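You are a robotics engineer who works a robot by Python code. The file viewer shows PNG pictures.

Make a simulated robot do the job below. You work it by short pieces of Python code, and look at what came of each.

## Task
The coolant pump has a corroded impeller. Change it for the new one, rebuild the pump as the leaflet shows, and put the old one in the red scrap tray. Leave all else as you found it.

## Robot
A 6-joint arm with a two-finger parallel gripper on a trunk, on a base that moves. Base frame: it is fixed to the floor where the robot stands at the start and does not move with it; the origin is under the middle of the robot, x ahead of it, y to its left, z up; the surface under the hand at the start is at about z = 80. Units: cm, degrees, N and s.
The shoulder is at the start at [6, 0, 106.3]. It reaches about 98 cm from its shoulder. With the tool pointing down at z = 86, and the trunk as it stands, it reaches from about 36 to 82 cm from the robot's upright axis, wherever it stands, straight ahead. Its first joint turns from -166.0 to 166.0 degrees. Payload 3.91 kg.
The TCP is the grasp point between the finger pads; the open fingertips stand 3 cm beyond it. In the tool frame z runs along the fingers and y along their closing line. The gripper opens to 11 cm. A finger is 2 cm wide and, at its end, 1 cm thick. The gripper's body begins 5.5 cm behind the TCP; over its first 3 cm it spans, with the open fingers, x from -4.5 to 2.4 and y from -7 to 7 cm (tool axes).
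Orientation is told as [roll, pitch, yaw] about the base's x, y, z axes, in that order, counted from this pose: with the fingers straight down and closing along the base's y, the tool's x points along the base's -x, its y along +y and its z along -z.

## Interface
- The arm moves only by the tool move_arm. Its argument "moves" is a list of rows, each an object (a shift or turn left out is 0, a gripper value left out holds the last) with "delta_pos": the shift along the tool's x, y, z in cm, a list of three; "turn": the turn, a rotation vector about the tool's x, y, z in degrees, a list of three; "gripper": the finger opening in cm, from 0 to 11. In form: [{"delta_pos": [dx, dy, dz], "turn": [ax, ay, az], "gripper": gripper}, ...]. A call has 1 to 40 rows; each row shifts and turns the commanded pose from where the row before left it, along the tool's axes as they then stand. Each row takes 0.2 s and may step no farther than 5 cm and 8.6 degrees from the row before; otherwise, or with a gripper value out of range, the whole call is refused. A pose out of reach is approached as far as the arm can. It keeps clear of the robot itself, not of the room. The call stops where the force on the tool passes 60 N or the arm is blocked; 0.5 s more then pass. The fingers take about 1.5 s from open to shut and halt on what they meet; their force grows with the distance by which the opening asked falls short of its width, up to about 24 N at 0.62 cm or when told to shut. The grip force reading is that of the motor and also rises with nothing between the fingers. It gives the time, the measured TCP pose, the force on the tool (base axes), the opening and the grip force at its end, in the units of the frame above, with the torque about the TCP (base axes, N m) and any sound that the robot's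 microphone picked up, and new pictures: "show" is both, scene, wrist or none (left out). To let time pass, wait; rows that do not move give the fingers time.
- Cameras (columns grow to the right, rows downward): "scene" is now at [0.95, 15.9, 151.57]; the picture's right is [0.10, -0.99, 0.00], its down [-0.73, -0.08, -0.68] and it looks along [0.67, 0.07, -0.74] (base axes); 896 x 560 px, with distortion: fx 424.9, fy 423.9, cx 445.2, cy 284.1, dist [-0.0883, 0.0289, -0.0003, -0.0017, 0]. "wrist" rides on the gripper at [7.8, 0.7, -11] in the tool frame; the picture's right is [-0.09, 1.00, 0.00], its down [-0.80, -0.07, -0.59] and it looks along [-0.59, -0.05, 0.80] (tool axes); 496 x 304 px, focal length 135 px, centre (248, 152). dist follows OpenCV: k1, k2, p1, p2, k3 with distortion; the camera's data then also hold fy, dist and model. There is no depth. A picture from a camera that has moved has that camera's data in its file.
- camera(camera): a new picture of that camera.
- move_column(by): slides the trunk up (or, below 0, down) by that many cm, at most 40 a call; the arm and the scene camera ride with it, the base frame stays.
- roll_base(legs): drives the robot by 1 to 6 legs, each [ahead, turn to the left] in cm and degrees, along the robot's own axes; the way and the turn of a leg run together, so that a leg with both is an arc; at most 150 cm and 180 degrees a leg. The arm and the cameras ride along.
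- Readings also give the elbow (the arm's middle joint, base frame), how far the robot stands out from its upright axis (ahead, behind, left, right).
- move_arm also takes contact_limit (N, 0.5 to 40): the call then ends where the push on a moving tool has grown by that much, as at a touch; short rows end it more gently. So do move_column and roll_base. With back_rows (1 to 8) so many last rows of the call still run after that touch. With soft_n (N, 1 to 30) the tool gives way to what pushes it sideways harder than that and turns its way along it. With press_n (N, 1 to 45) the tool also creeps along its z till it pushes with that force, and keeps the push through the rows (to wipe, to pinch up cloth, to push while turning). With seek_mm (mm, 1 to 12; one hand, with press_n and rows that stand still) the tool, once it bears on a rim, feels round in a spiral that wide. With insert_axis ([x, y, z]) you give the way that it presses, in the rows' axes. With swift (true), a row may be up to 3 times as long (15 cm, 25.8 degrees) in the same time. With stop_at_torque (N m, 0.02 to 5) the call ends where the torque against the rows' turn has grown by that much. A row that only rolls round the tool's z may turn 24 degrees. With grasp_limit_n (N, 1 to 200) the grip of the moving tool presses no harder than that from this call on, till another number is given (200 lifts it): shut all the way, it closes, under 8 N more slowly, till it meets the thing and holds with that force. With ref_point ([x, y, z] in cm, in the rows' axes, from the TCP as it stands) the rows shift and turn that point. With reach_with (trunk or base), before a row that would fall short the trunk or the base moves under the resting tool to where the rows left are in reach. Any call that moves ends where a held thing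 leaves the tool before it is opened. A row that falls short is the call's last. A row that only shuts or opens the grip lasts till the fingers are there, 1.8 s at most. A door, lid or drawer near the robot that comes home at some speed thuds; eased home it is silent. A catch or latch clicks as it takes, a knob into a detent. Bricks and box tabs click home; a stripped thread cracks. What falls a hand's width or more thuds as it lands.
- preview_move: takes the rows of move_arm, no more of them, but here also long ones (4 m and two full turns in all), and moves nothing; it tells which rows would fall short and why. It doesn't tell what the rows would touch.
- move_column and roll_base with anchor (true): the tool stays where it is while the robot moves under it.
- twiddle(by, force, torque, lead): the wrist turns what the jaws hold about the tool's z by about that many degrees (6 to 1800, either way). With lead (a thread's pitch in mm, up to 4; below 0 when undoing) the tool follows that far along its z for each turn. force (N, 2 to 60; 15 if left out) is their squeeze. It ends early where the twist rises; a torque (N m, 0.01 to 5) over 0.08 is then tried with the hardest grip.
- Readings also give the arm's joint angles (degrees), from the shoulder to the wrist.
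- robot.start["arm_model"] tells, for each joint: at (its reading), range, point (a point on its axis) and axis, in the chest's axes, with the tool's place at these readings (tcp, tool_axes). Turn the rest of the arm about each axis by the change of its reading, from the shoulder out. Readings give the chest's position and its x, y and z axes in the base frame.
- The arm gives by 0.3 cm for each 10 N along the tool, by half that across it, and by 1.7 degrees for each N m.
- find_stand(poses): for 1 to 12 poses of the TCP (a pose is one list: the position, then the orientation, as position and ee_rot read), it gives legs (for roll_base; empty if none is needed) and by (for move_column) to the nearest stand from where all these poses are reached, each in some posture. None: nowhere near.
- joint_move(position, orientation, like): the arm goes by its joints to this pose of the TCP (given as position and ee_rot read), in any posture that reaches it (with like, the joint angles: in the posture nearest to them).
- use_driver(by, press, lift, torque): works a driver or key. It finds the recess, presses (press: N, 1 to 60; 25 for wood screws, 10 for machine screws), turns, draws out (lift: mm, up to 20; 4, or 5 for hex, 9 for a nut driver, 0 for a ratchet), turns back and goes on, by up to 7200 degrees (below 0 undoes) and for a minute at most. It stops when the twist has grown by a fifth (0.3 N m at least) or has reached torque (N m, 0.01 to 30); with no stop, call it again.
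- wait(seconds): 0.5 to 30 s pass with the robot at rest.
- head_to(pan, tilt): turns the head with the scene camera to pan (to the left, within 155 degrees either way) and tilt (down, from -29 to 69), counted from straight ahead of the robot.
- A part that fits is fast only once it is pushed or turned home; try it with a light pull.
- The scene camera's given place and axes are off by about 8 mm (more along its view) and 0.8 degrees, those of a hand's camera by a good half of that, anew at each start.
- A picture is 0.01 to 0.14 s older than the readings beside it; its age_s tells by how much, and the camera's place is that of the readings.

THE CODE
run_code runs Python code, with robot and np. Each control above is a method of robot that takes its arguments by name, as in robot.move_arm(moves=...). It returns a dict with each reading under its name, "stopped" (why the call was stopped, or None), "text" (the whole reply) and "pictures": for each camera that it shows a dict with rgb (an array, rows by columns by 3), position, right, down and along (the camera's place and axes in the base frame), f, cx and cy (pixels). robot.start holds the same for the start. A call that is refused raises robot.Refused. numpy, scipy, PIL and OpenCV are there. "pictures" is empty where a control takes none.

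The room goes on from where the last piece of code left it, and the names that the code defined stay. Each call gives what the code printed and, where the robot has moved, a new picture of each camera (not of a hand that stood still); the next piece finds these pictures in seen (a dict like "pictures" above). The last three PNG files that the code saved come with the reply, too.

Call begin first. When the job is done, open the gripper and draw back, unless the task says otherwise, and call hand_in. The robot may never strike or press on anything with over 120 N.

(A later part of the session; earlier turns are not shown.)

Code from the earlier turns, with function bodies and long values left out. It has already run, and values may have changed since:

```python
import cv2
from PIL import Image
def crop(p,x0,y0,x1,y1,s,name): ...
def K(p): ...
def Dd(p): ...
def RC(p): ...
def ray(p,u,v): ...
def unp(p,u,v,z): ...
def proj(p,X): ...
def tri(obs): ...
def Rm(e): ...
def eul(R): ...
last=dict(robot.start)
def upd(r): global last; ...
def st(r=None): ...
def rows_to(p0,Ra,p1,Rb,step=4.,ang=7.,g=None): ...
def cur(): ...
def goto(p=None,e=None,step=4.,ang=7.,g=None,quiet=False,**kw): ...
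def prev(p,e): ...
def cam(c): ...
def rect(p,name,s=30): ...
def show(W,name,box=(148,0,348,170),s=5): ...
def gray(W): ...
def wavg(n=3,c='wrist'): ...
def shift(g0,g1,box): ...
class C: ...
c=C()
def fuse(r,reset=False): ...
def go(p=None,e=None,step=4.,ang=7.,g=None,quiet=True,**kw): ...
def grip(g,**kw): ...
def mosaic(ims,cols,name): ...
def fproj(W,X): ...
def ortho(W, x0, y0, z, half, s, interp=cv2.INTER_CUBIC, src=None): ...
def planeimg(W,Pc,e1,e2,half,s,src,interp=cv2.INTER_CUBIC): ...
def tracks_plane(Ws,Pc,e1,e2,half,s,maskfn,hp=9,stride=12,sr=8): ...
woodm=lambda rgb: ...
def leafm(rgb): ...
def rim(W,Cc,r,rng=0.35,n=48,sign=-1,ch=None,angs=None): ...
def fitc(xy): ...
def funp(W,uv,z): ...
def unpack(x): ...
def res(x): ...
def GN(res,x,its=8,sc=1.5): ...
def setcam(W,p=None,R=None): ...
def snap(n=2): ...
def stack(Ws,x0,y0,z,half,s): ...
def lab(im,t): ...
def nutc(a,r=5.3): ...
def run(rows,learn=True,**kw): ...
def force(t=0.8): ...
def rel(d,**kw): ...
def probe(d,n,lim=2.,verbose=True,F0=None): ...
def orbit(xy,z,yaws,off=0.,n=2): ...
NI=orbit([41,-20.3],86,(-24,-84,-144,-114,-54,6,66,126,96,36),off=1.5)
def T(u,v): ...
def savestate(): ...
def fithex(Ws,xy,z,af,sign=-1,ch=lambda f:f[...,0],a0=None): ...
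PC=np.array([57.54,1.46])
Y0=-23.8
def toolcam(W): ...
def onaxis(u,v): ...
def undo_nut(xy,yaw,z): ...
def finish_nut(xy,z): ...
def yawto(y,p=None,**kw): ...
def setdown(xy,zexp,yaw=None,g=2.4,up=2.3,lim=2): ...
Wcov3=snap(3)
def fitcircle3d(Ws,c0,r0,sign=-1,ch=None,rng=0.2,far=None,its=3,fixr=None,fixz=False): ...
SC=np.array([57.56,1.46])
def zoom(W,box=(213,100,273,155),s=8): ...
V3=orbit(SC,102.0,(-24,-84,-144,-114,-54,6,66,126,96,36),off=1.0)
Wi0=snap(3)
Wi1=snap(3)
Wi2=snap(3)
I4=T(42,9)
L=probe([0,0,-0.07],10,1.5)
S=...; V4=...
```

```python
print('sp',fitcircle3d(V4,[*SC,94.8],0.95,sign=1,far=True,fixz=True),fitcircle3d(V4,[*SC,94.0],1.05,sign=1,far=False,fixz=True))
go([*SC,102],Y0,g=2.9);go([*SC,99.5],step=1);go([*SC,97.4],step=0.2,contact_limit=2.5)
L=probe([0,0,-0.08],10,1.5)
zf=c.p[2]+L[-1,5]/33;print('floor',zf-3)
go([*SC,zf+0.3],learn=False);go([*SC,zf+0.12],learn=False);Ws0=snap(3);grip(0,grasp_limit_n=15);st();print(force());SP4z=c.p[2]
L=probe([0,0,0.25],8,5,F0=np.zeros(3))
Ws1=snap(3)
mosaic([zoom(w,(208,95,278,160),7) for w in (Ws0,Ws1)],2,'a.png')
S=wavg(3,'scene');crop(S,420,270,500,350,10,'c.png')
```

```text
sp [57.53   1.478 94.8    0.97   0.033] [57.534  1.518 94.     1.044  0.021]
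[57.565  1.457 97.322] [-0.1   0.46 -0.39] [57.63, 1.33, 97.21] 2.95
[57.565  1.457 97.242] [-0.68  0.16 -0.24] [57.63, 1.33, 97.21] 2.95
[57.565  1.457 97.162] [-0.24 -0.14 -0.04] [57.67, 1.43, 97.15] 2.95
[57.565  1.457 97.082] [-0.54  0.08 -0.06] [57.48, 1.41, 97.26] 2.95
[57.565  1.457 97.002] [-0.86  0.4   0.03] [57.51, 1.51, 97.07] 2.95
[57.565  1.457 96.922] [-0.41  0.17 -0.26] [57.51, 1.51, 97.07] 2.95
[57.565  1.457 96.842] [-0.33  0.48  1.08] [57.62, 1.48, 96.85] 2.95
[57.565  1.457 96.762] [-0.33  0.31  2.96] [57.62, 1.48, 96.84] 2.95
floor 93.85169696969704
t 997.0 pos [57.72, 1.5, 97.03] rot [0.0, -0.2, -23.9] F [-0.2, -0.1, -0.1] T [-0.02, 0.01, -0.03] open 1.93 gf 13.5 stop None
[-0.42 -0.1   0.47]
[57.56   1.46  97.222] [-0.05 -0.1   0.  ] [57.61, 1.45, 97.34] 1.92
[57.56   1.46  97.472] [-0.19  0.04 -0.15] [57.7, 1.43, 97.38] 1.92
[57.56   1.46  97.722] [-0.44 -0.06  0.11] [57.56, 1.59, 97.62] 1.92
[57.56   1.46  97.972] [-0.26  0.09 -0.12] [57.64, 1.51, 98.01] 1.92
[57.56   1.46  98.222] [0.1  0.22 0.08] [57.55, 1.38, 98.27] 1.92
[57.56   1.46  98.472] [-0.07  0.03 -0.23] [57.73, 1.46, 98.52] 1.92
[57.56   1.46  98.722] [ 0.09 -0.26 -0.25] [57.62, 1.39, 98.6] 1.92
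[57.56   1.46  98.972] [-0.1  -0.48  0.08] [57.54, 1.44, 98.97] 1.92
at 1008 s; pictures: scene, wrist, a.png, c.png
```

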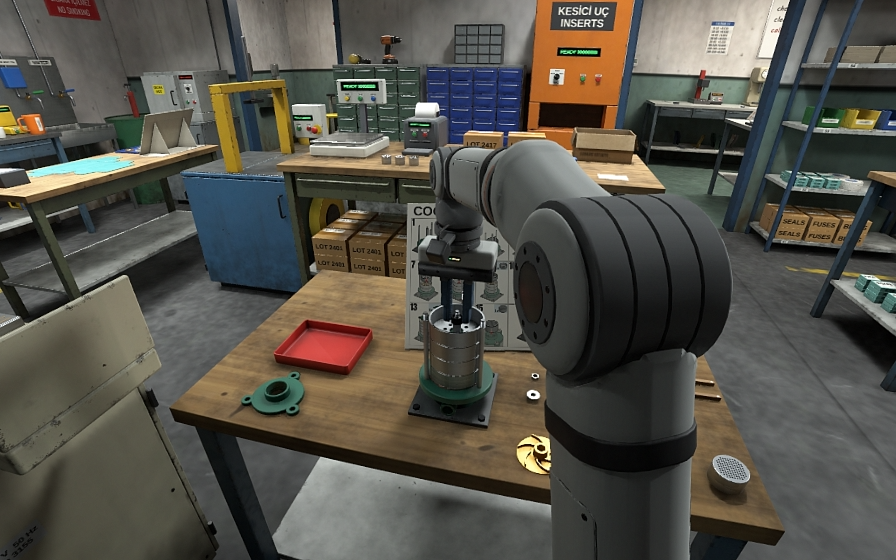

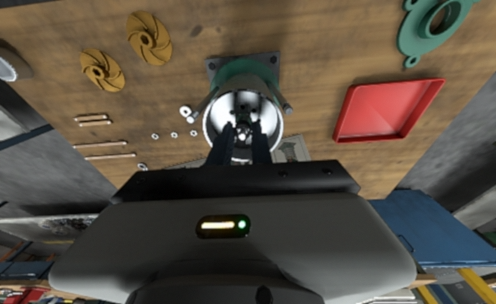

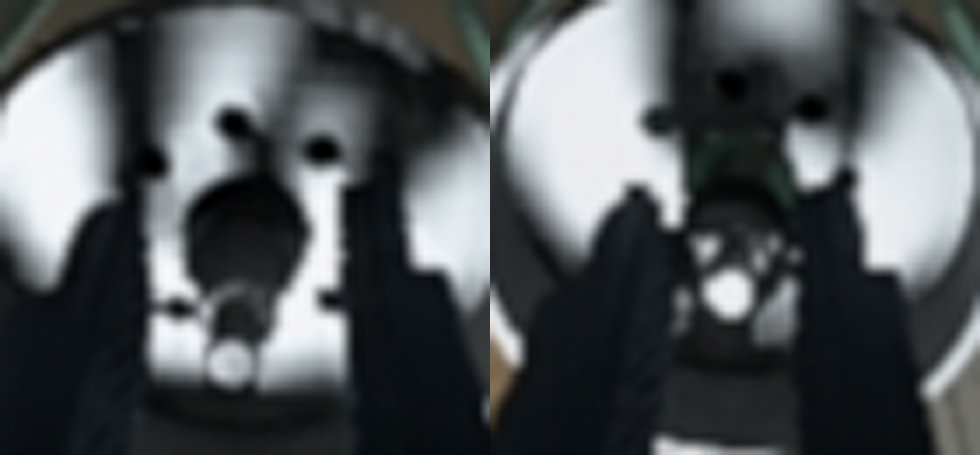

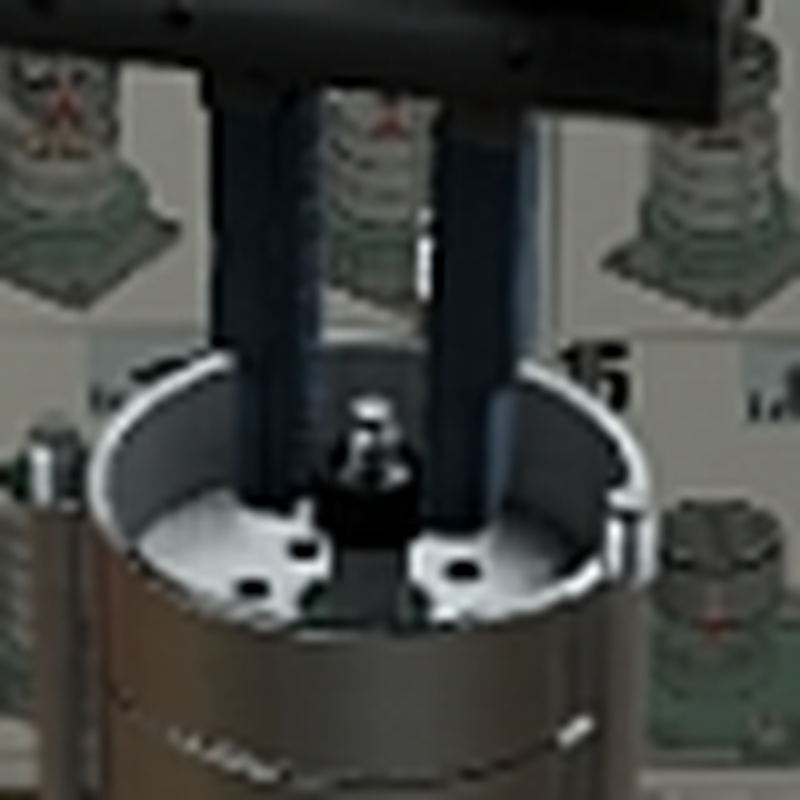

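```python
go([*SC,102.5],step=0.3,contact_limit=2.5);go([*SC,104.5]);S4=T(53.5,4)
go([*S4,104.5],step=3);go([*S4,86],step=3);go([*S4,84.4],step=0.5);go([*S4,83.9],step=0.15,contact_limit=2)
L=probe([0,0,-0.07],12,1.0)
Ws2=snap(3)
if np.linalg.norm(L[-1,3:])>1.0:
    S4p=c.p.copy();grip(2.3);grip(3.0);go([*S4,86],step=0.6);Ws3=snap(3);go([*S4,104.5]);go([*SC,104.5]);grip(11)
    V5=orbit(SC,102.0,(-24,-84,-144,-54,6,66,126,36),off=2.5)
    mosaic([lab(stack(V5,*SC,z,5,44),round(z,2)) for z in (96.5,93.85,93.3)],3,'a.png')
    mosaic([zoom(w,(208,95,278,160),7) for w in (Ws2,Ws3)],2,'b.png')
    S=wavg(3,'scene');crop(S,420,270,500,350,10,'c.png')
    print('casing outer',fitcircle3d(V5,[*PC,96.6],4.5,ch=lambda f:f[...,2],far=True))
    print('casing inner',fitcircle3d(V5,[*PC,96.6],4.15,sign=1,ch=lambda f:f[...,2]))
```

```text
[ 50.572 -17.926  83.837] [-0.22  0.16  0.16] [50.67, -17.99, 83.79] 1.92
[ 50.572 -17.926  83.767] [ 0.14 -0.17  0.03] [50.67, -17.99, 83.79] 1.92
[ 50.572 -17.926  83.697] [-0.29  0.15  0.14] [50.75, -17.88, 83.6] 1.92
[ 50.572 -17.926  83.627] [-0.1   0.1  -0.07] [50.72, -18.0, 83.64] 1.92
[ 50.572 -17.926  83.557] [0.2  0.38 0.21] [50.72, -18.0, 83.64] 1.92
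[ 50.572 -17.926  83.487] [-0.28  0.1   0.08] [50.71, -17.86, 83.4] 1.92
[ 50.572 -17.926  83.417] [0.03 0.23 0.19] [50.71, -17.86, 83.4] 1.92
[ 50.572 -17.926  83.347] [0.31 0.22 2.87] [50.71, -17.86, 83.39] 1.92
casing outer [57.522  1.512 96.465  4.471  0.018]
casing inner [57.502  1.53  96.276  4.194  0.019]
at 1057 s; pictures: scene, wrist, a.png, b.png, c.png
```

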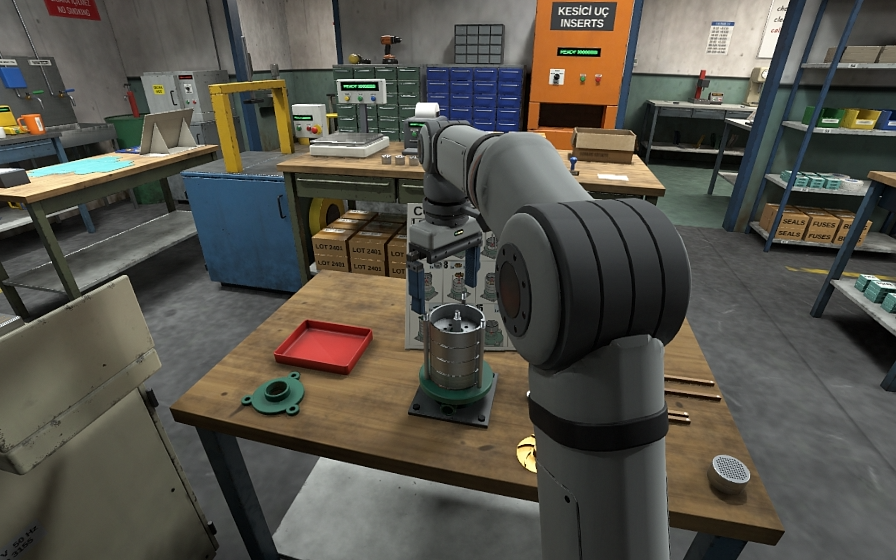

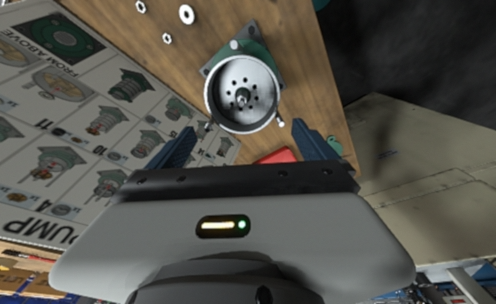

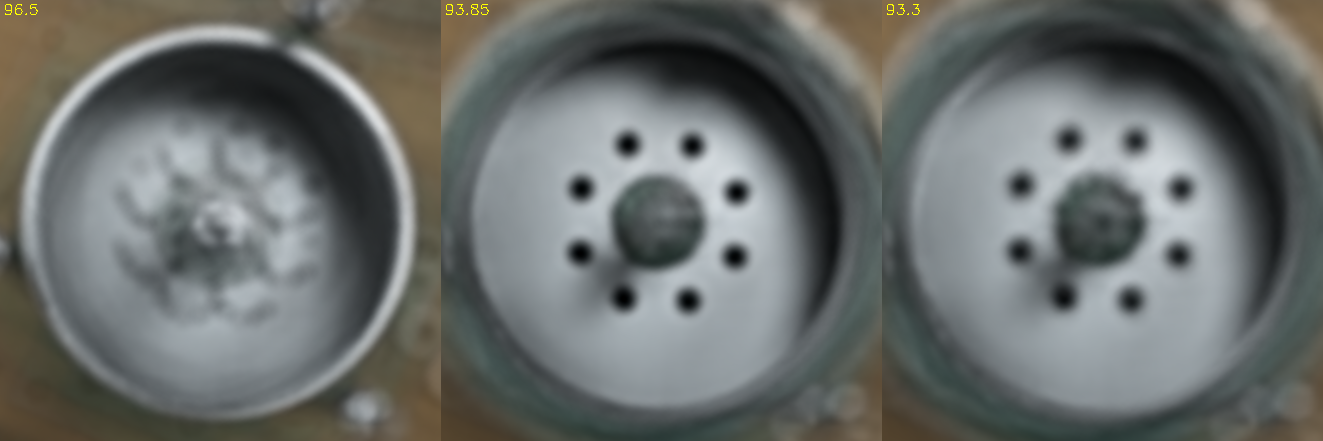

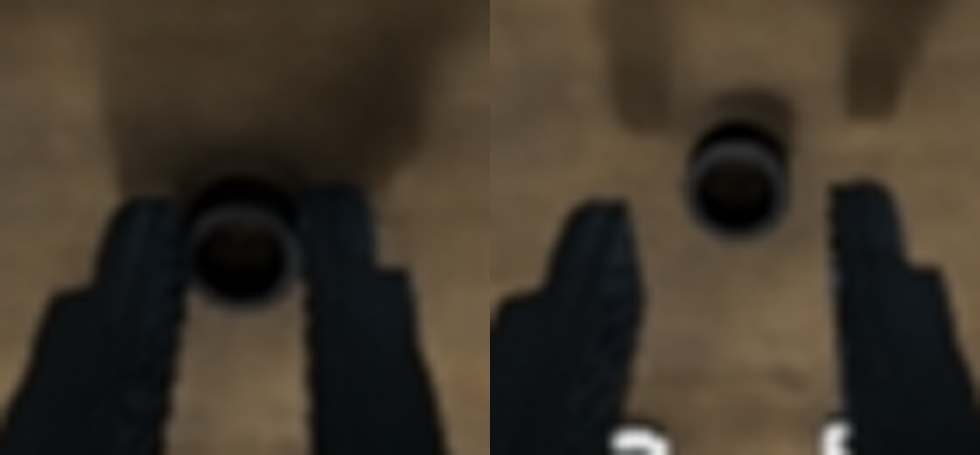

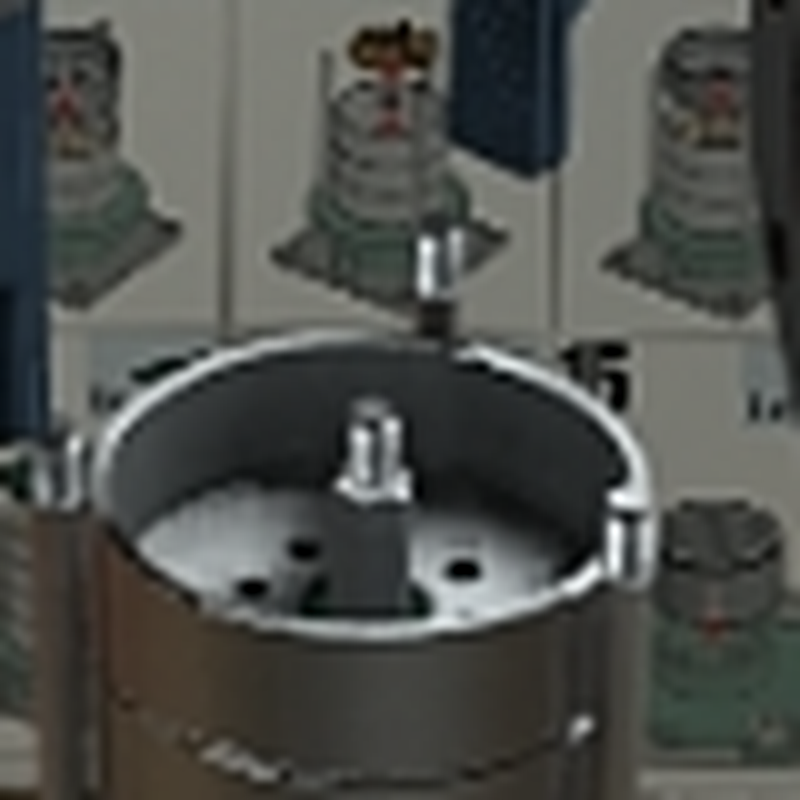

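```python
KC=np.array([57.55,1.51])
go([*KC,102.3],Y0,g=10.2);go([*KC,100.5],step=1);go([*KC,97.6],step=0.25,contact_limit=2.5,quiet=False)
Wk0=snap(3);grip(0,grasp_limit_n=200);st();print(force());Wk1=snap(3)
L=probe([0,0,0.15],10,8,F0=np.zeros(3))
Wk2=snap(3)
mosaic([zoom(w,(178,75,308,170),5) for w in (Wk0,Wk2)],2,'a.png')
S=wavg(3,'scene');crop(S,410,270,510,370,8,'c.png')
```

```text
t 1063.1 pos [57.61, 1.45, 97.55] rot [0.2, 0.3, -24.0] F [-0.5, 0.1, -0.2] T [0.02, 0.02, -0.04] open 10.22 gf 0.0 stop None
t 1064.7 pos [57.7, 1.45, 97.59] rot [0.2, 0.3, -24.0] F [-0.2, 0.1, 0.2] T [0.02, -0.03, 0.01] open 8.97 gf 24.4 stop None
[-0.19  0.03 -0.32]
[57.554  1.506 97.747] [-0.19  0.08 -2.84] [57.61, 1.55, 97.74] 8.97
[57.554  1.506 97.897] [-0.06  0.02 -2.87] [57.62, 1.59, 97.94] 8.97
[57.554  1.506 98.047] [ 0.21 -0.31 -2.79] [57.71, 1.52, 97.98] 8.97
[57.554  1.506 98.197] [-0.02 -0.21 -2.78] [57.55, 1.52, 98.19] 8.97
[57.554  1.506 98.347] [-0.01 -0.19 -3.12] [57.52, 1.42, 98.39] 8.97
[57.554  1.506 98.497] [ 0.06 -0.2  -2.88] [57.5, 1.4, 98.51] 8.97
[57.554  1.506 98.647] [ 0.13 -0.06 -2.83] [57.62, 1.37, 98.63] 8.97
[57.554  1.506 98.797] [ 0.37  0.15 -2.97] [57.61, 1.5, 98.85] 8.97
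[57.554  1.506 98.947] [ 0.    0.24 -3.09] [57.63, 1.45, 98.95] 8.97
[57.554  1.506 99.097] [ 0.15  0.3  -2.83] [57.56, 1.35, 99.06] 8.97
at 1080 s; pictures: scene, wrist, a.png, c.png
```

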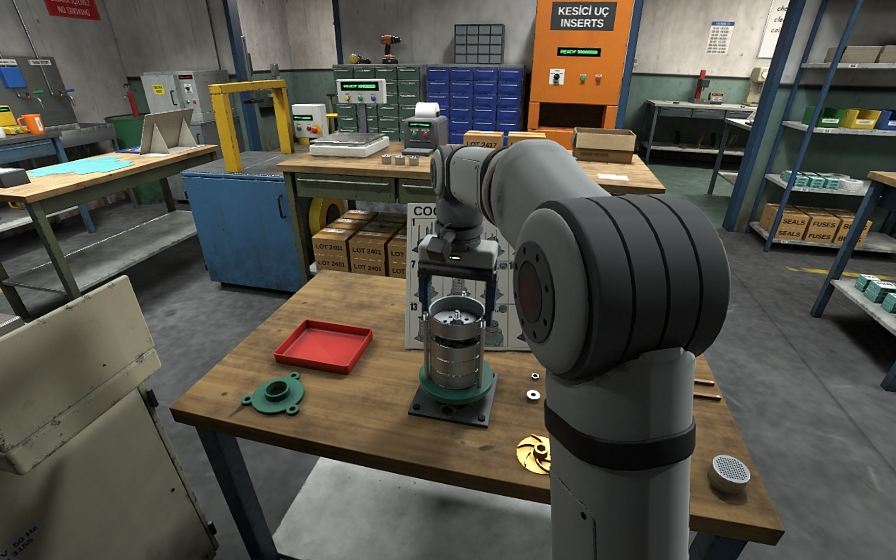

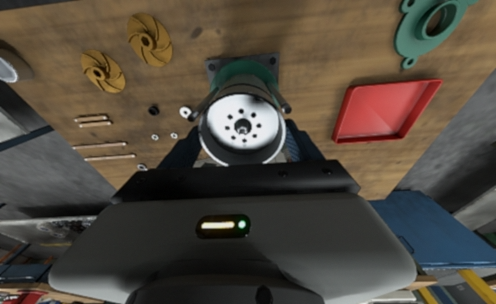

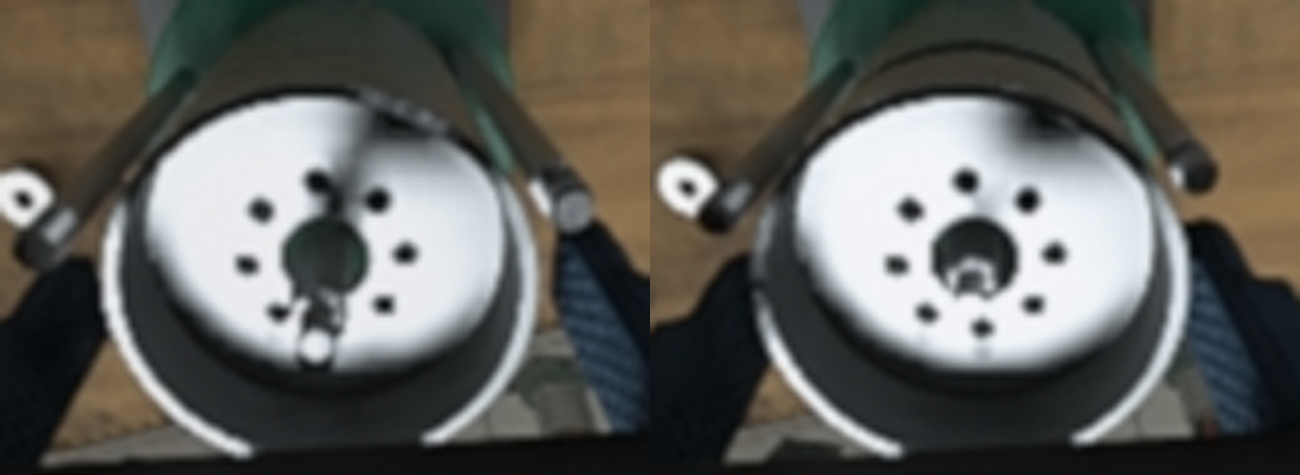

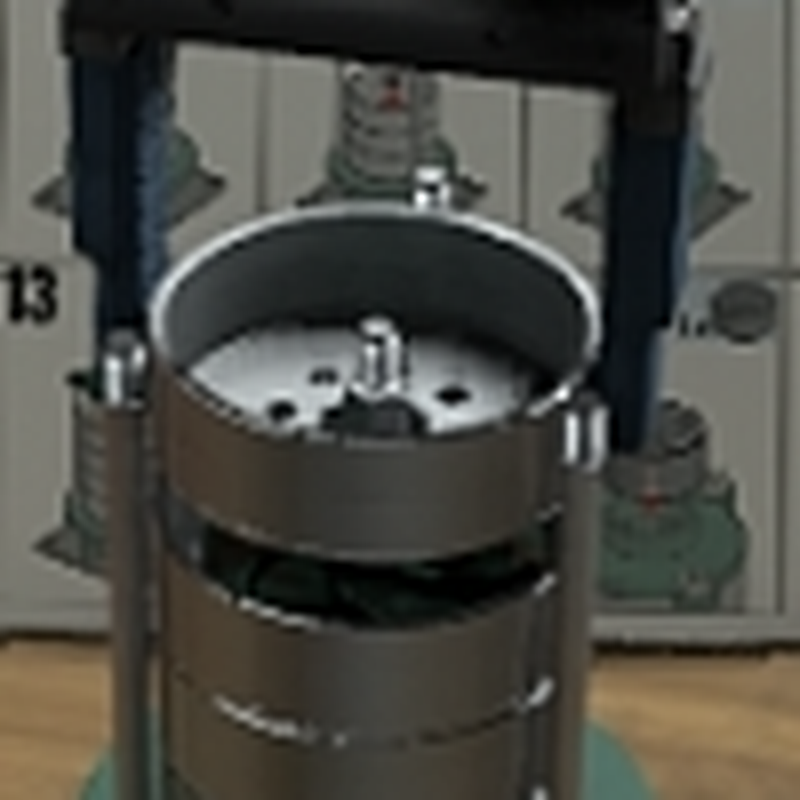

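```python
go([*KC,103.5],step=0.25,contact_limit=3);Wk3=snap(3);go([*KC,106],step=1);K4=T(42.5,41)
go([*K4,106],step=3);go([*K4,87],step=2.5);go([*K4,85.2],step=0.5);go([*K4,84.7],step=0.15,contact_limit=2)
L=probe([0,0,-0.07],14,3.0)
Wk4=snap(3)
if np.linalg.norm(L[-1,3:])>3.0:
    K4p=c.p.copy();grip(9.4);grip(10.2);Wk5=snap(3);go([*K4,88],step=0.6);go([*K4,104.5]);go([*SC,104.5]);grip(11)
    V6=orbit(SC,102.0,(-24,-84,-144,-114,-54,6,66,126,96,36),off=2.5)
    mosaic([lab(stack(V6,*SC,z,5,44),round(z,2)) for z in (96.4,93.55,92.3)],3,'a.png')
    mosaic([zoom(W,(198,50,288,130),5) for W in V6[:6]],3,'b.png')
    S=wavg(3,'scene');crop(S,410,280,510,380,8,'c.png')
```

```text
[55.431 20.363 84.63 ] [-0.27 -0.3   0.28] [55.37, 20.23, 84.66] 8.97
[55.431 20.363 84.56 ] [-0.02 -0.31  0.53] [55.39, 20.39, 84.45] 8.97
[55.431 20.363 84.49 ] [-0.38  0.04  0.09] [55.39, 20.39, 84.45] 8.97
[55.431 20.363 84.42 ] [ 0.13 -0.05  0.41] [55.49, 20.3, 84.31] 8.97
[55.431 20.363 84.35 ] [ 0.47 -0.44  0.88] [55.49, 20.3, 84.31] 8.97
[55.431 20.363 84.28 ] [-0.05 -0.08  0.24] [55.32, 20.51, 84.14] 8.97
[55.431 20.363 84.21 ] [-0.03 -0.04  0.31] [55.32, 20.51, 84.14] 8.97
[55.431 20.363 84.14 ] [-0.11 -0.29  0.17] [55.45, 20.34, 84.09] 8.97
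[55.431 20.363 84.07 ] [ 0.21 -0.27  0.  ] [55.38, 20.37, 83.79] 8.97
[55.431 20.363 84.   ] [ 0.04 -0.12  0.34] [55.38, 20.37, 83.79] 8.97
[55.431 20.363 83.93 ] [0.13 0.07 3.23] [55.47, 20.39, 83.96] 8.97
at 1136 s; pictures: scene, wrist, a.png, b.png, c.png
```

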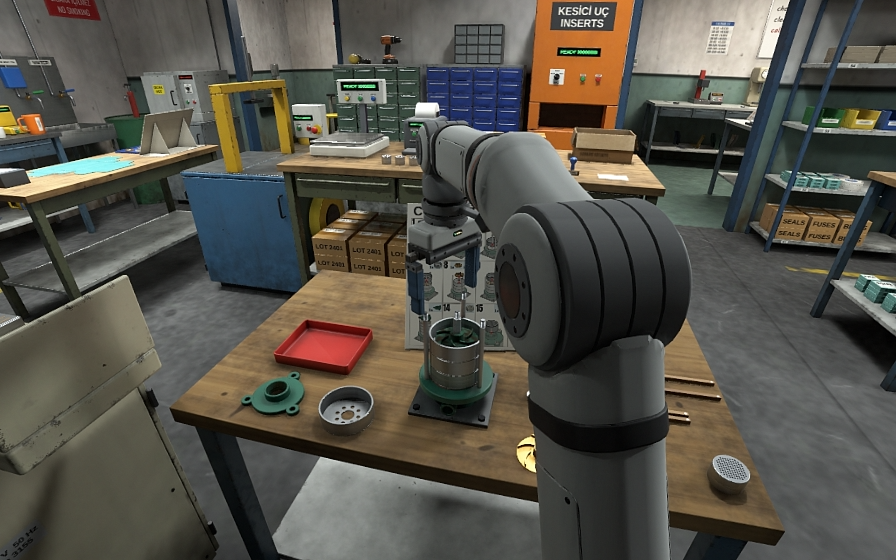

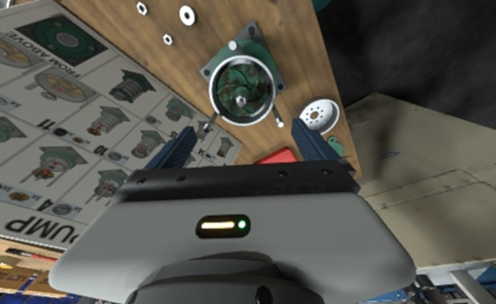

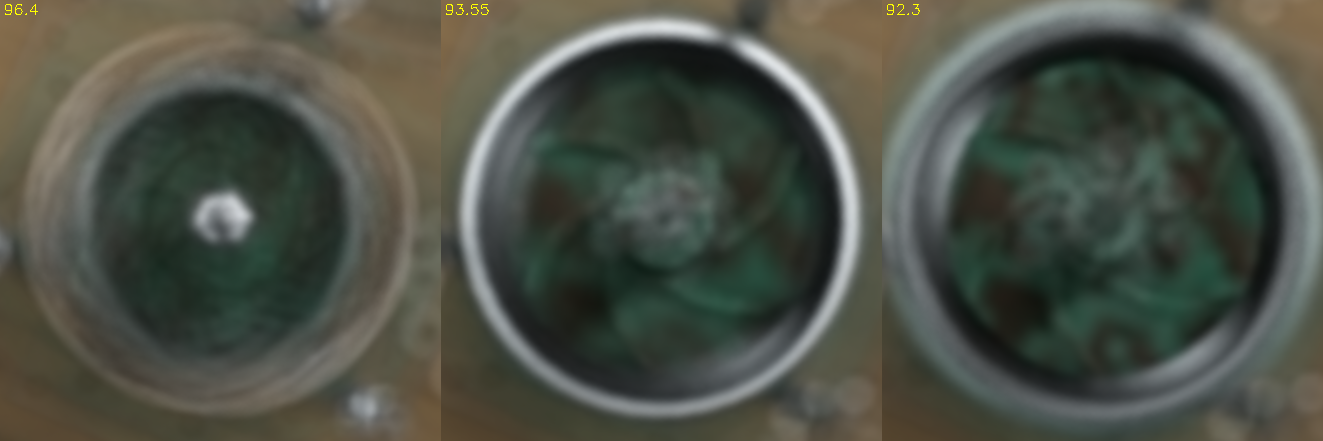

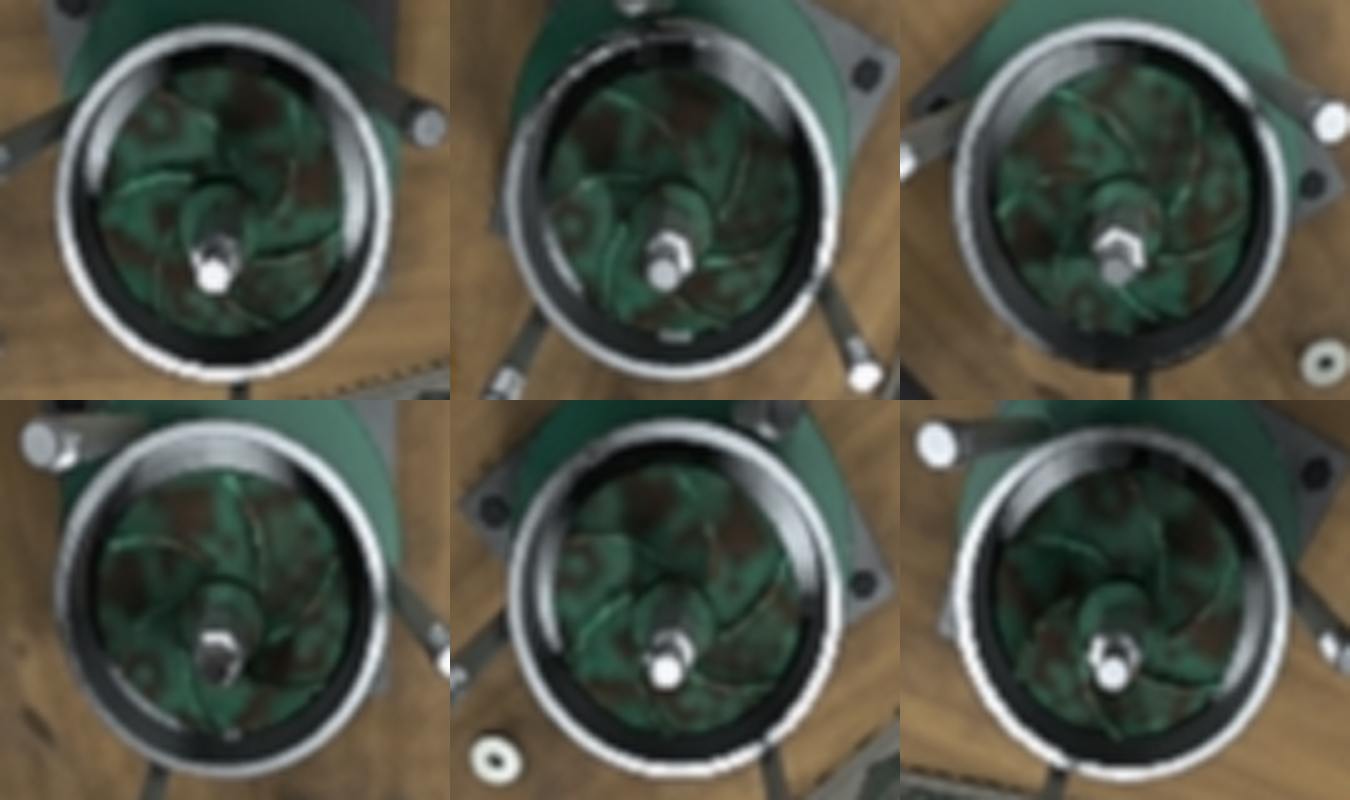

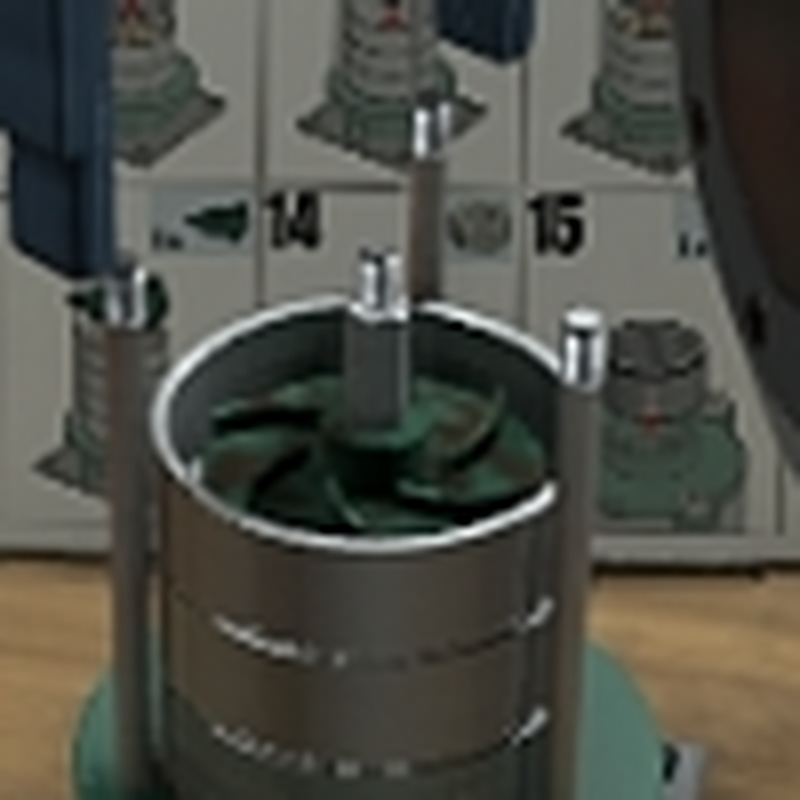

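```python
for z in (96.2,96.3,96.4,96.5): print(z,fithex(V6,SC,z,1.15,sign=-1))
print('casing3',fitcircle3d(V6,[*PC,93.6],4.5,ch=lambda f:f[...,2],far=True),fitcircle3d(V6,[*PC,93.6],4.15,sign=1,ch=lambda f:f[...,2]))
go([*SC,102],Y0,g=3.0);go([*SC,97.5],step=0.5,contact_limit=2.5);go([*SC,96.1],step=0.2,contact_limit=2.5)
L=probe([0,0,-0.08],10,1.5)
zf=c.p[2]+L[-1,5]/33;print('vanes',zf-3)
go([*SC,zf+0.32],learn=False);go([*SC,zf+0.13],learn=False);Wo0=snap(3);grip(0,grasp_limit_n=200);st();print(force());I3z=c.p[2]
L=probe([0,0,0.25],22,6,F0=np.zeros(3))
Wo1=snap(3)
mosaic([zoom(w,(198,85,288,165),6) for w in (Wo0,Wo1)],2,'a.png')
S=wavg(3,'scene');crop(S,410,270,510,370,8,'c.png')
```

```text
96.2 [57.61   1.405  7.537  1.092  5.997]
96.3 [57.609  1.408  6.933  1.107  6.394]
96.4 [57.609  1.411  6.06   1.123  6.727]
96.5 [57.606  1.418  6.369  1.138  6.948]
casing3 [57.608  1.485 93.75   4.477  0.015] [57.592  1.494 93.54   4.168  0.018]
[57.561  1.458 96.013] [-0.1  -0.33 -0.08] [57.67, 1.58, 95.95] 2.98
[57.561  1.458 95.933] [-0.11 -0.19  0.11] [57.67, 1.58, 95.95] 2.98
[57.561  1.458 95.853] [-0.08 -0.41  0.99] [57.64, 1.57, 95.81] 2.98
[57.561  1.458 95.773] [-0.05 -0.05  3.12] [57.64, 1.58, 95.8] 2.98
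vanes 92.86721212121216
t 1150.2 pos [57.49, 1.54, 95.95] rot [-0.3, 0.1, -23.6] F [-1.3, -0.3, 0.4] T [-0.05, 0.04, 0.01] open 2.12 gf 23.7 stop None
[-0.59 -1.17 -0.17]
[57.56   1.46  96.247] [-3.36  0.15 -1.96] [57.6, 1.55, 96.01] 2.07
[57.56   1.46  96.497] [-0.74 -0.37 -1.31] [57.43, 1.45, 96.28] 2.07
[57.56   1.46  96.747] [-1.15 -0.41 -1.14] [57.62, 1.41, 96.43] 2.07
[57.56   1.46  96.997] [-0.77 -0.03 -0.83] [57.49, 1.41, 96.94] 2.07
[57.56   1.46  97.247] [-0.76  0.38 -1.3 ] [57.5, 1.59, 97.14] 2.07
[57.56   1.46  97.497] [-3.63  0.24 -2.56] [57.45, 1.58, 97.39] 2.07
[57.56   1.46  97.747] [-4.08  0.37 -2.37] [57.46, 1.34, 97.5] 2.07
[57.56   1.46  97.997] [-1.04 -0.44 -1.43] [57.45, 1.5, 97.92] 2.07
[57.56   1.46  98.247] [-0.89 -0.43 -0.91] [57.63, 1.46, 98.19] 2.07
[57.56   1.46  98.497] [-0.57  0.26 -1.  ] [57.5, 1.51, 98.36] 2.07
[57.56   1.46  98.747] [-0.79  0.01 -1.1 ] [57.56, 1.56, 98.59] 2.07
[57.56   1.46  98.997] [-0.88 -0.27 -1.27] [57.47, 1.55, 98.89] 2.07
[57.56   1.46  99.247] [-0.86 -0.34 -1.22] [57.46, 1.44, 99.13] 2.07
[57.56   1.46  99.497] [-0.65 -0.03 -1.41] [57.56, 1.4, 99.39] 2.07
[57.56   1.46  99.747] [-0.83 -0.41 -1.39] [57.53, 1.5, 99.61] 2.07
[57.56   1.46  99.997] [-0.46 -0.41 -1.45] [57.62, 1.43, 99.95] 2.07
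[ 57.56    1.46  100.247] [ 0.22 -0.06 -0.85] [57.54, 1.49, 100.07] 2.07
[ 57.56    1.46  100.497] [ 0.25 -0.24 -1.02] [57.72, 1.54, 100.45] 2.07
[ 57.56    1.46  100.747] [-0.15  0.15 -1.4 ] [57.62, 1.4, 100.7] 2.07
[ 57.56    1.46  100.997] [ 0.07  0.   -1.  ] [57.65, 1.54, 100.87] 2.07
[ 57.56    1.46  101.247] [-0.12  0.2  -1.05] [57.52, 1.49, 101.09] 2.07
[ 57.56    1.46  101.497] [ 0.13  0.17 -1.53] [57.66, 1.49, 101.36] 2.07
at 1179 s; pictures: scene, wrist, a.png, c.png
```

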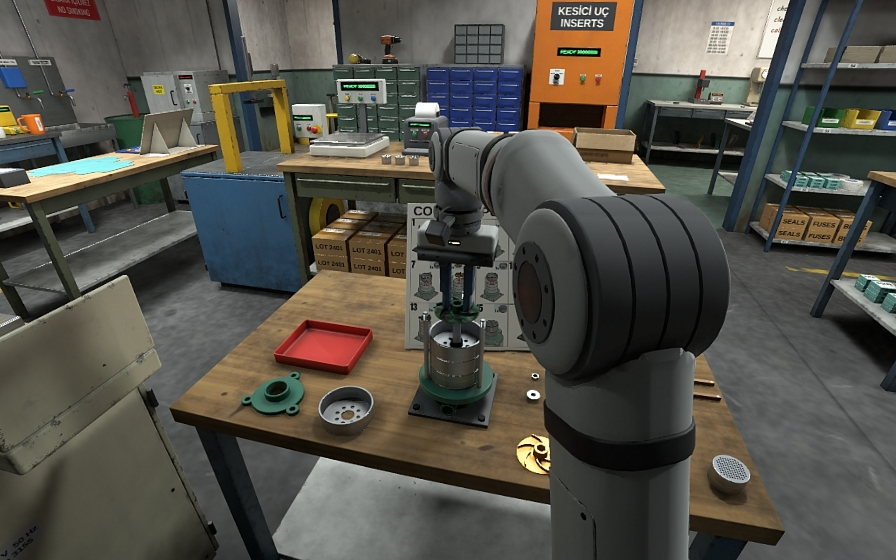

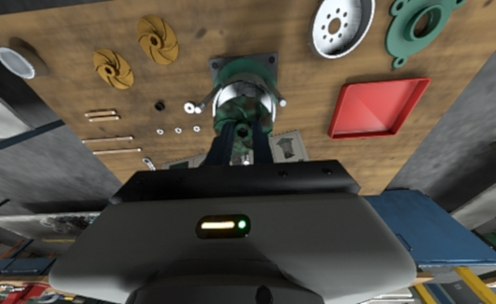

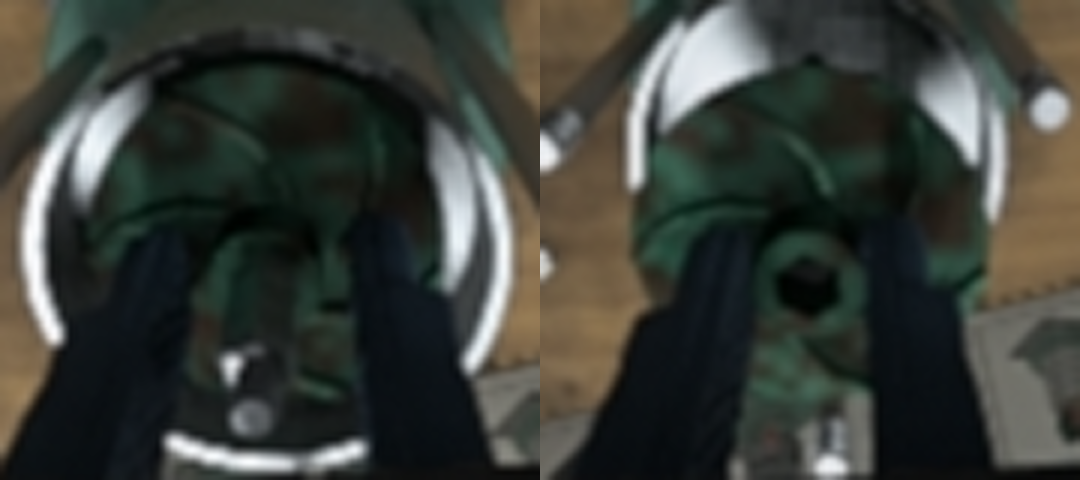

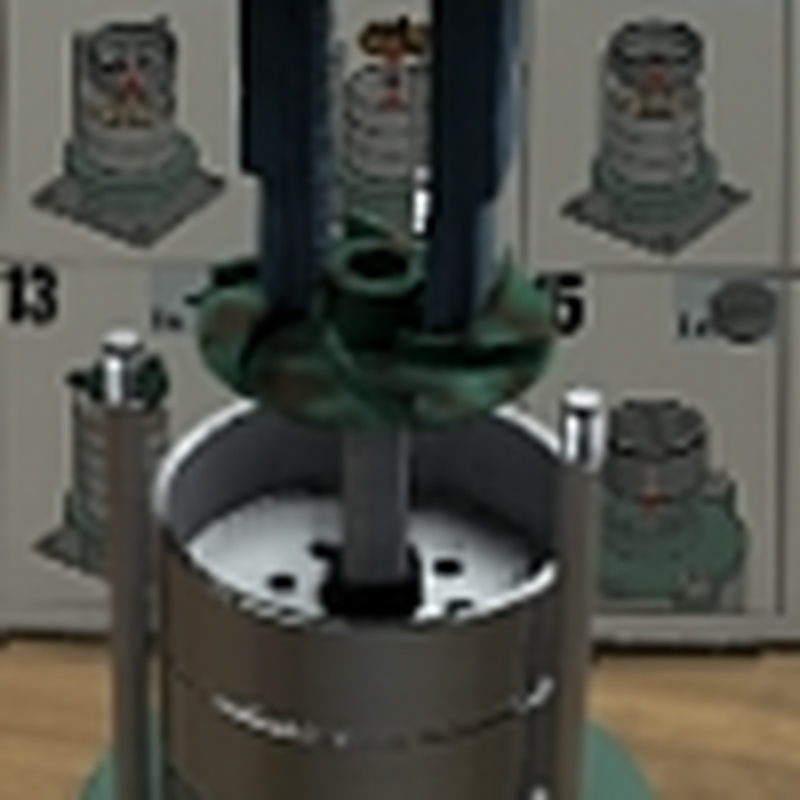

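```python
go([*SC,105],step=0.5,contact_limit=3);go([70,21,105],step=3)
W=snap();im=ortho(W,75,25,81,14,25)
for k in range(-10,11,5):
    cv2.line(im,(350+k*25,0),(350+k*25,700),(255,255,0),1);cv2.line(im,(0,350+k*25),(700,350+k*25),(255,255,0),1)
Image.fromarray(im).save('a.png')
im=stack([Wo1,Wk3,Wcov3],75,25,81.5,14,25)
for k in range(-10,11,5):
    cv2.line(im,(350+k*25,0),(350+k*25,700),(255,255,0),1);cv2.line(im,(0,350+k*25),(700,350+k*25),(255,255,0),1)
Image.fromarray(im).save('b.png')
prev([74,24,84],[0,0,Y0])
```

```text
(resync) [-1.3  -1.73 -0.14]
every row is in reach
at 1183 s; pictures: scene, wrist, a.png, b.png
```

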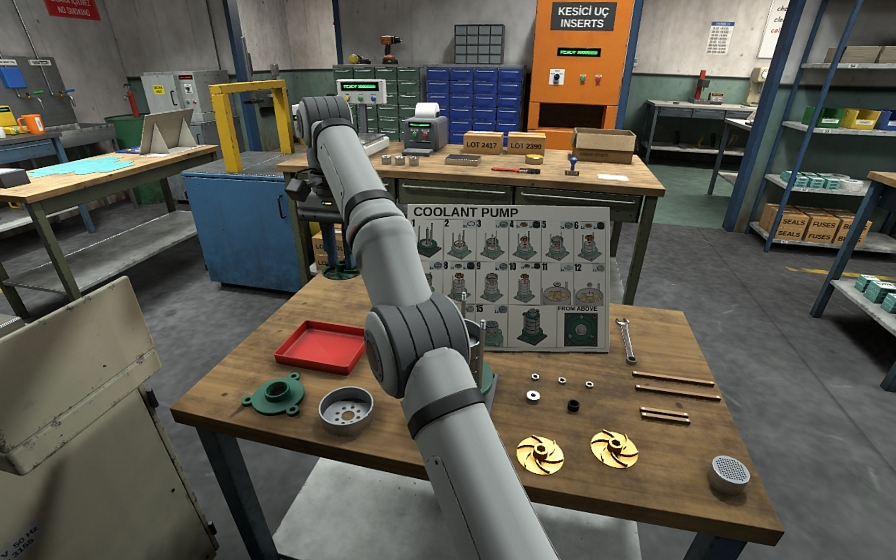

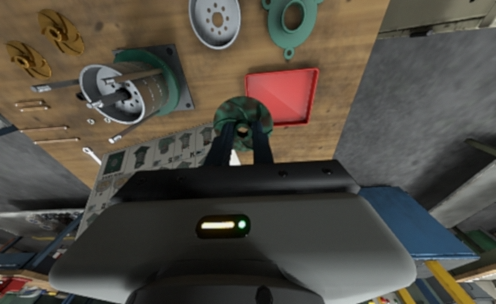

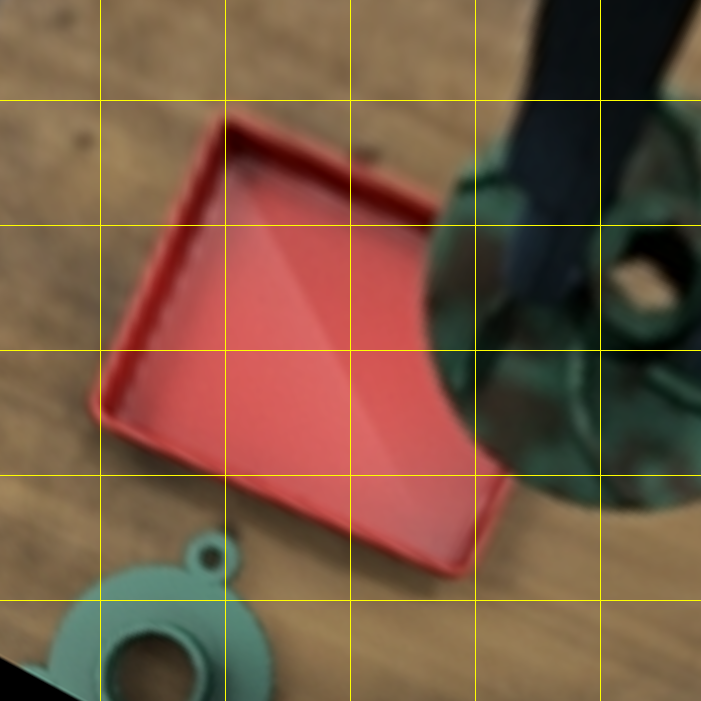

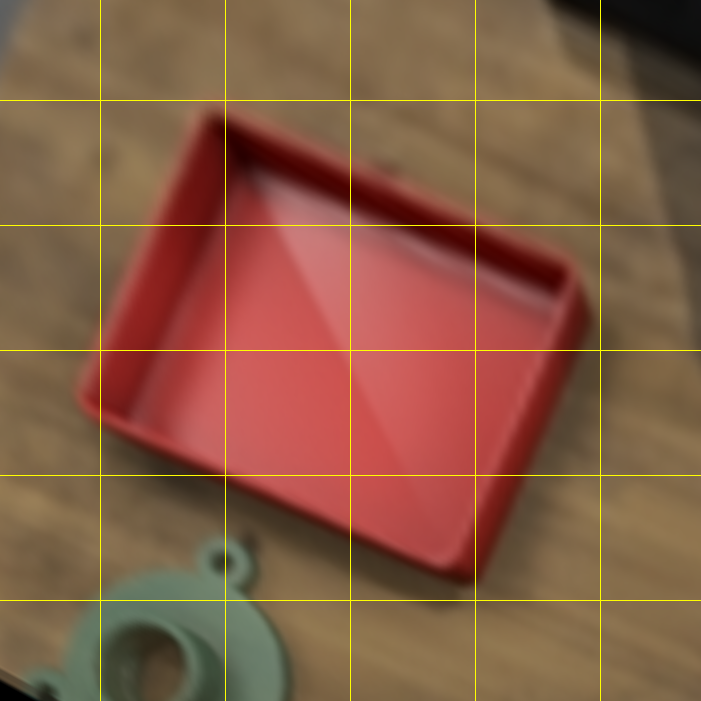

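```python
print(last['text'])
go([68.7,19.3,95],step=2);st();print(c.p)
go([70,21,92],step=2);st();print(c.p)
go([74,24,88],step=1.5);st();print(c.p,last['joint angles'])
W=snap();show(W,'a.png',(148,40,348,170),5)
```

```text
clock: 1182.9
position: [68.7, 19.27, 104.86]
ee_rot: [-0.2, 0.1, -23.6]
wrist_force: [0.6, 0.1, -1.6]
wrist_torque: [0.02, 0.01, -0.01]
opening: 2.07
grip_force: 24.0
joint angles: [-17.2, 51.7, 0.0, 13.2, -0.1, 115.2, 40.7]
elbow: [38.24, 9.96, 106.57]
out of reach, approached as far as the arm can: row 8 (row 8: joint 5 at its end (1 is at the shoulder); short by 2.1 cm and 0.0 degrees)
joints allow a turn about the tool's z of: [130.0, -210.0]
trunk travel left (down, up): [-27.0, 34.0]
robot x, y, heading: [-0.04, -0.12, 0.2]
stands out: [73.9, 26.0, 26.3, 26.3]
chest position: [-0.03, -0.1, 84.45]
chest axes: [[1.0, 0.0, -0.0004], [0.0, 1.0, -0.0001], [0.0004, 0.0001, 1.0]]
head pan, tilt: [-10.1, 28.0]
t 1184.8 pos [68.65, 19.37, 94.91] rot [-0.2, 0.1, -23.6] F [0.5, -0.3, -1.2] T [-0.02, 0.01, -0.01] open 2.07 gf 24.0 stop None
[68.675 19.335 94.955]
t 1185.6 pos [70.16, 21.05, 92.16] rot [-0.3, 0.1, -23.6] F [0.5, -0.4, -1.9] T [-0.02, -0.02, -0.01] open 2.07 gf 23.9 stop None
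[70.053 21.017 92.053]
t 1187.0 pos [74.03, 24.07, 88.18] rot [-0.2, 0.1, -23.6] F [-0.3, -0.7, -1.4] T [-0.01, 0.01, -0.02] open 2.07 gf 24.0 stop None
[74.007 24.018 88.045] [-19.5, 56.4, 0.0, 31.5, -0.1, 92.4, 43.1]
at 1187 s; pictures: scene, wrist, a.png
```

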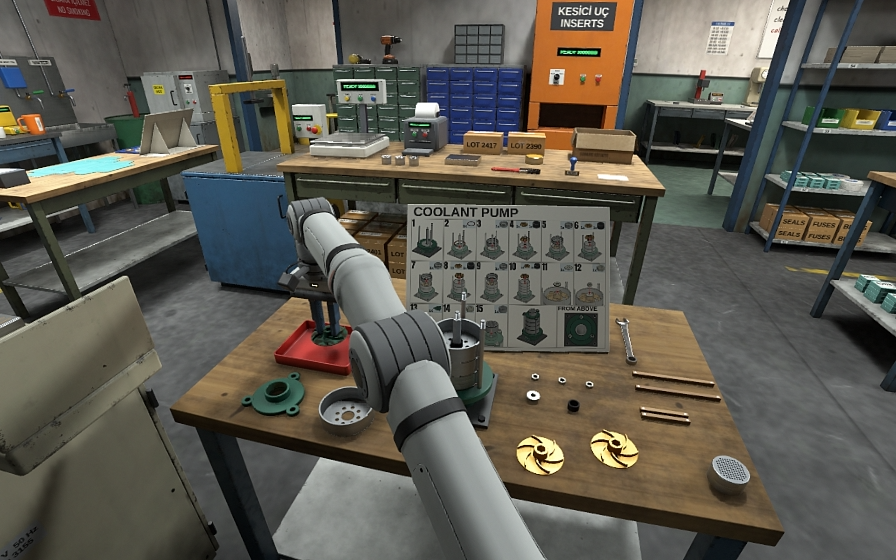

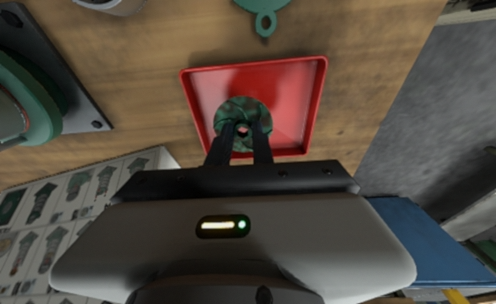

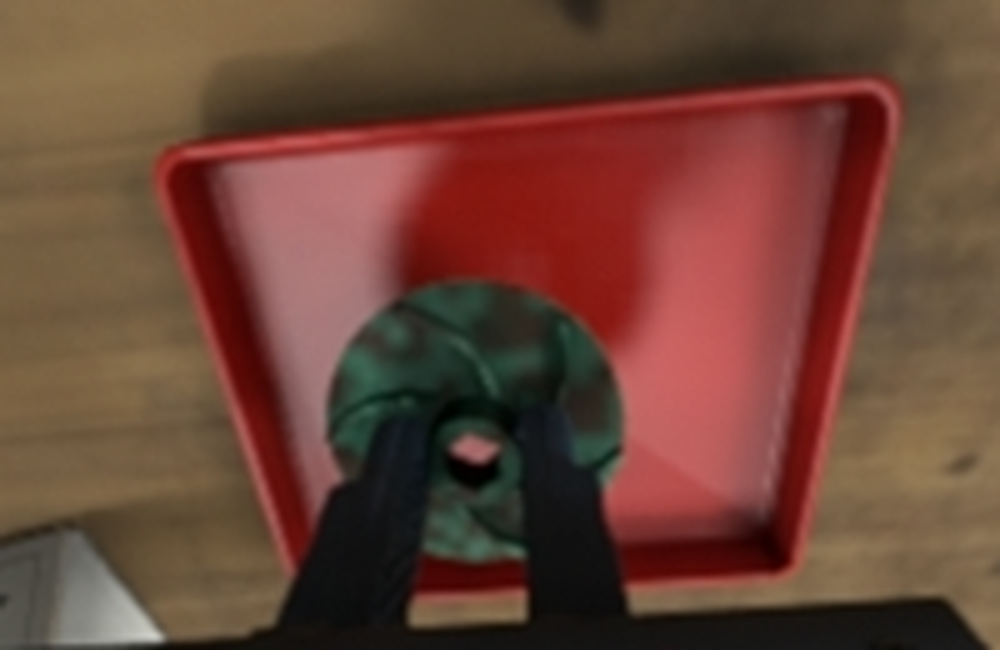

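```python
TRP=np.array([74.6,24.7]);go([*TRP,87]);go([*TRP,85.2],step=0.3,contact_limit=2.5);go([*TRP,84.7],step=0.15,contact_limit=2)
L=probe([0,0,-0.08],14,1.5)
if np.linalg.norm(L[-1,3:])>1.5:
    grip(2.4);grip(3.2);go([*TRP,88],step=0.6);W=snap();show(W,'a.png',(148,40,348,170),5)
    go([66,20,96],step=2);go([62,17,104.5],step=2);go([*SC,104.5]);grip(11);st()
    V7=orbit(SC,102.0,(-24,-84,-144,-114,-54,6,66,126,96,36),off=2.5)
    mosaic([lab(stack(V7,*SC,z,1.5,74),round(z,2)) for z in (97.8,97.6,96.7,96.5,96.3,92.0)],6,'b.png')
    mosaic([zoom(W,(198,50,288,130),5) for W in V7[:6]],3,'c.png')
    for z in (96.2,96.3,96.4,96.5): print(z,fithex(V7,SC,z,1.15,sign=-1))
```

```text
[74.614 24.691 84.621] [-0.21 -0.15 -0.27] [74.58, 24.74, 84.54] 2.07
[74.614 24.691 84.541] [ 0.16 -0.16 -0.25] [74.69, 24.75, 84.6] 2.07
[74.614 24.691 84.461] [-0.17  0.   -0.2 ] [74.65, 24.8, 84.48] 2.07
[74.614 24.691 84.381] [ 0.   -0.16 -0.13] [74.74, 24.75, 84.49] 2.07
[74.614 24.691 84.301] [-0.38 -0.08 -0.2 ] [74.74, 24.75, 84.49] 2.07
[74.614 24.691 84.221] [-0.4   0.01  1.91] [74.58, 24.63, 84.27] 2.07
t 1209.3 pos [57.43, 1.49, 104.46] rot [0.0, 0.0, -23.6] F [0.6, -0.4, 0.0] T [0.03, 0.03, -0.02] open 11.02 gf 0.1 stop None
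96.2 [57.62   1.402  6.505  0.975  3.788]
96.3 [57.618  1.402  7.724  0.986  3.634]
96.4 [57.614  1.408  8.374  1.003  3.334]
96.5 [57.609  1.41   9.383  1.024  2.944]
at 1233 s; pictures: scene, wrist, a.png, b.png, c.png
```

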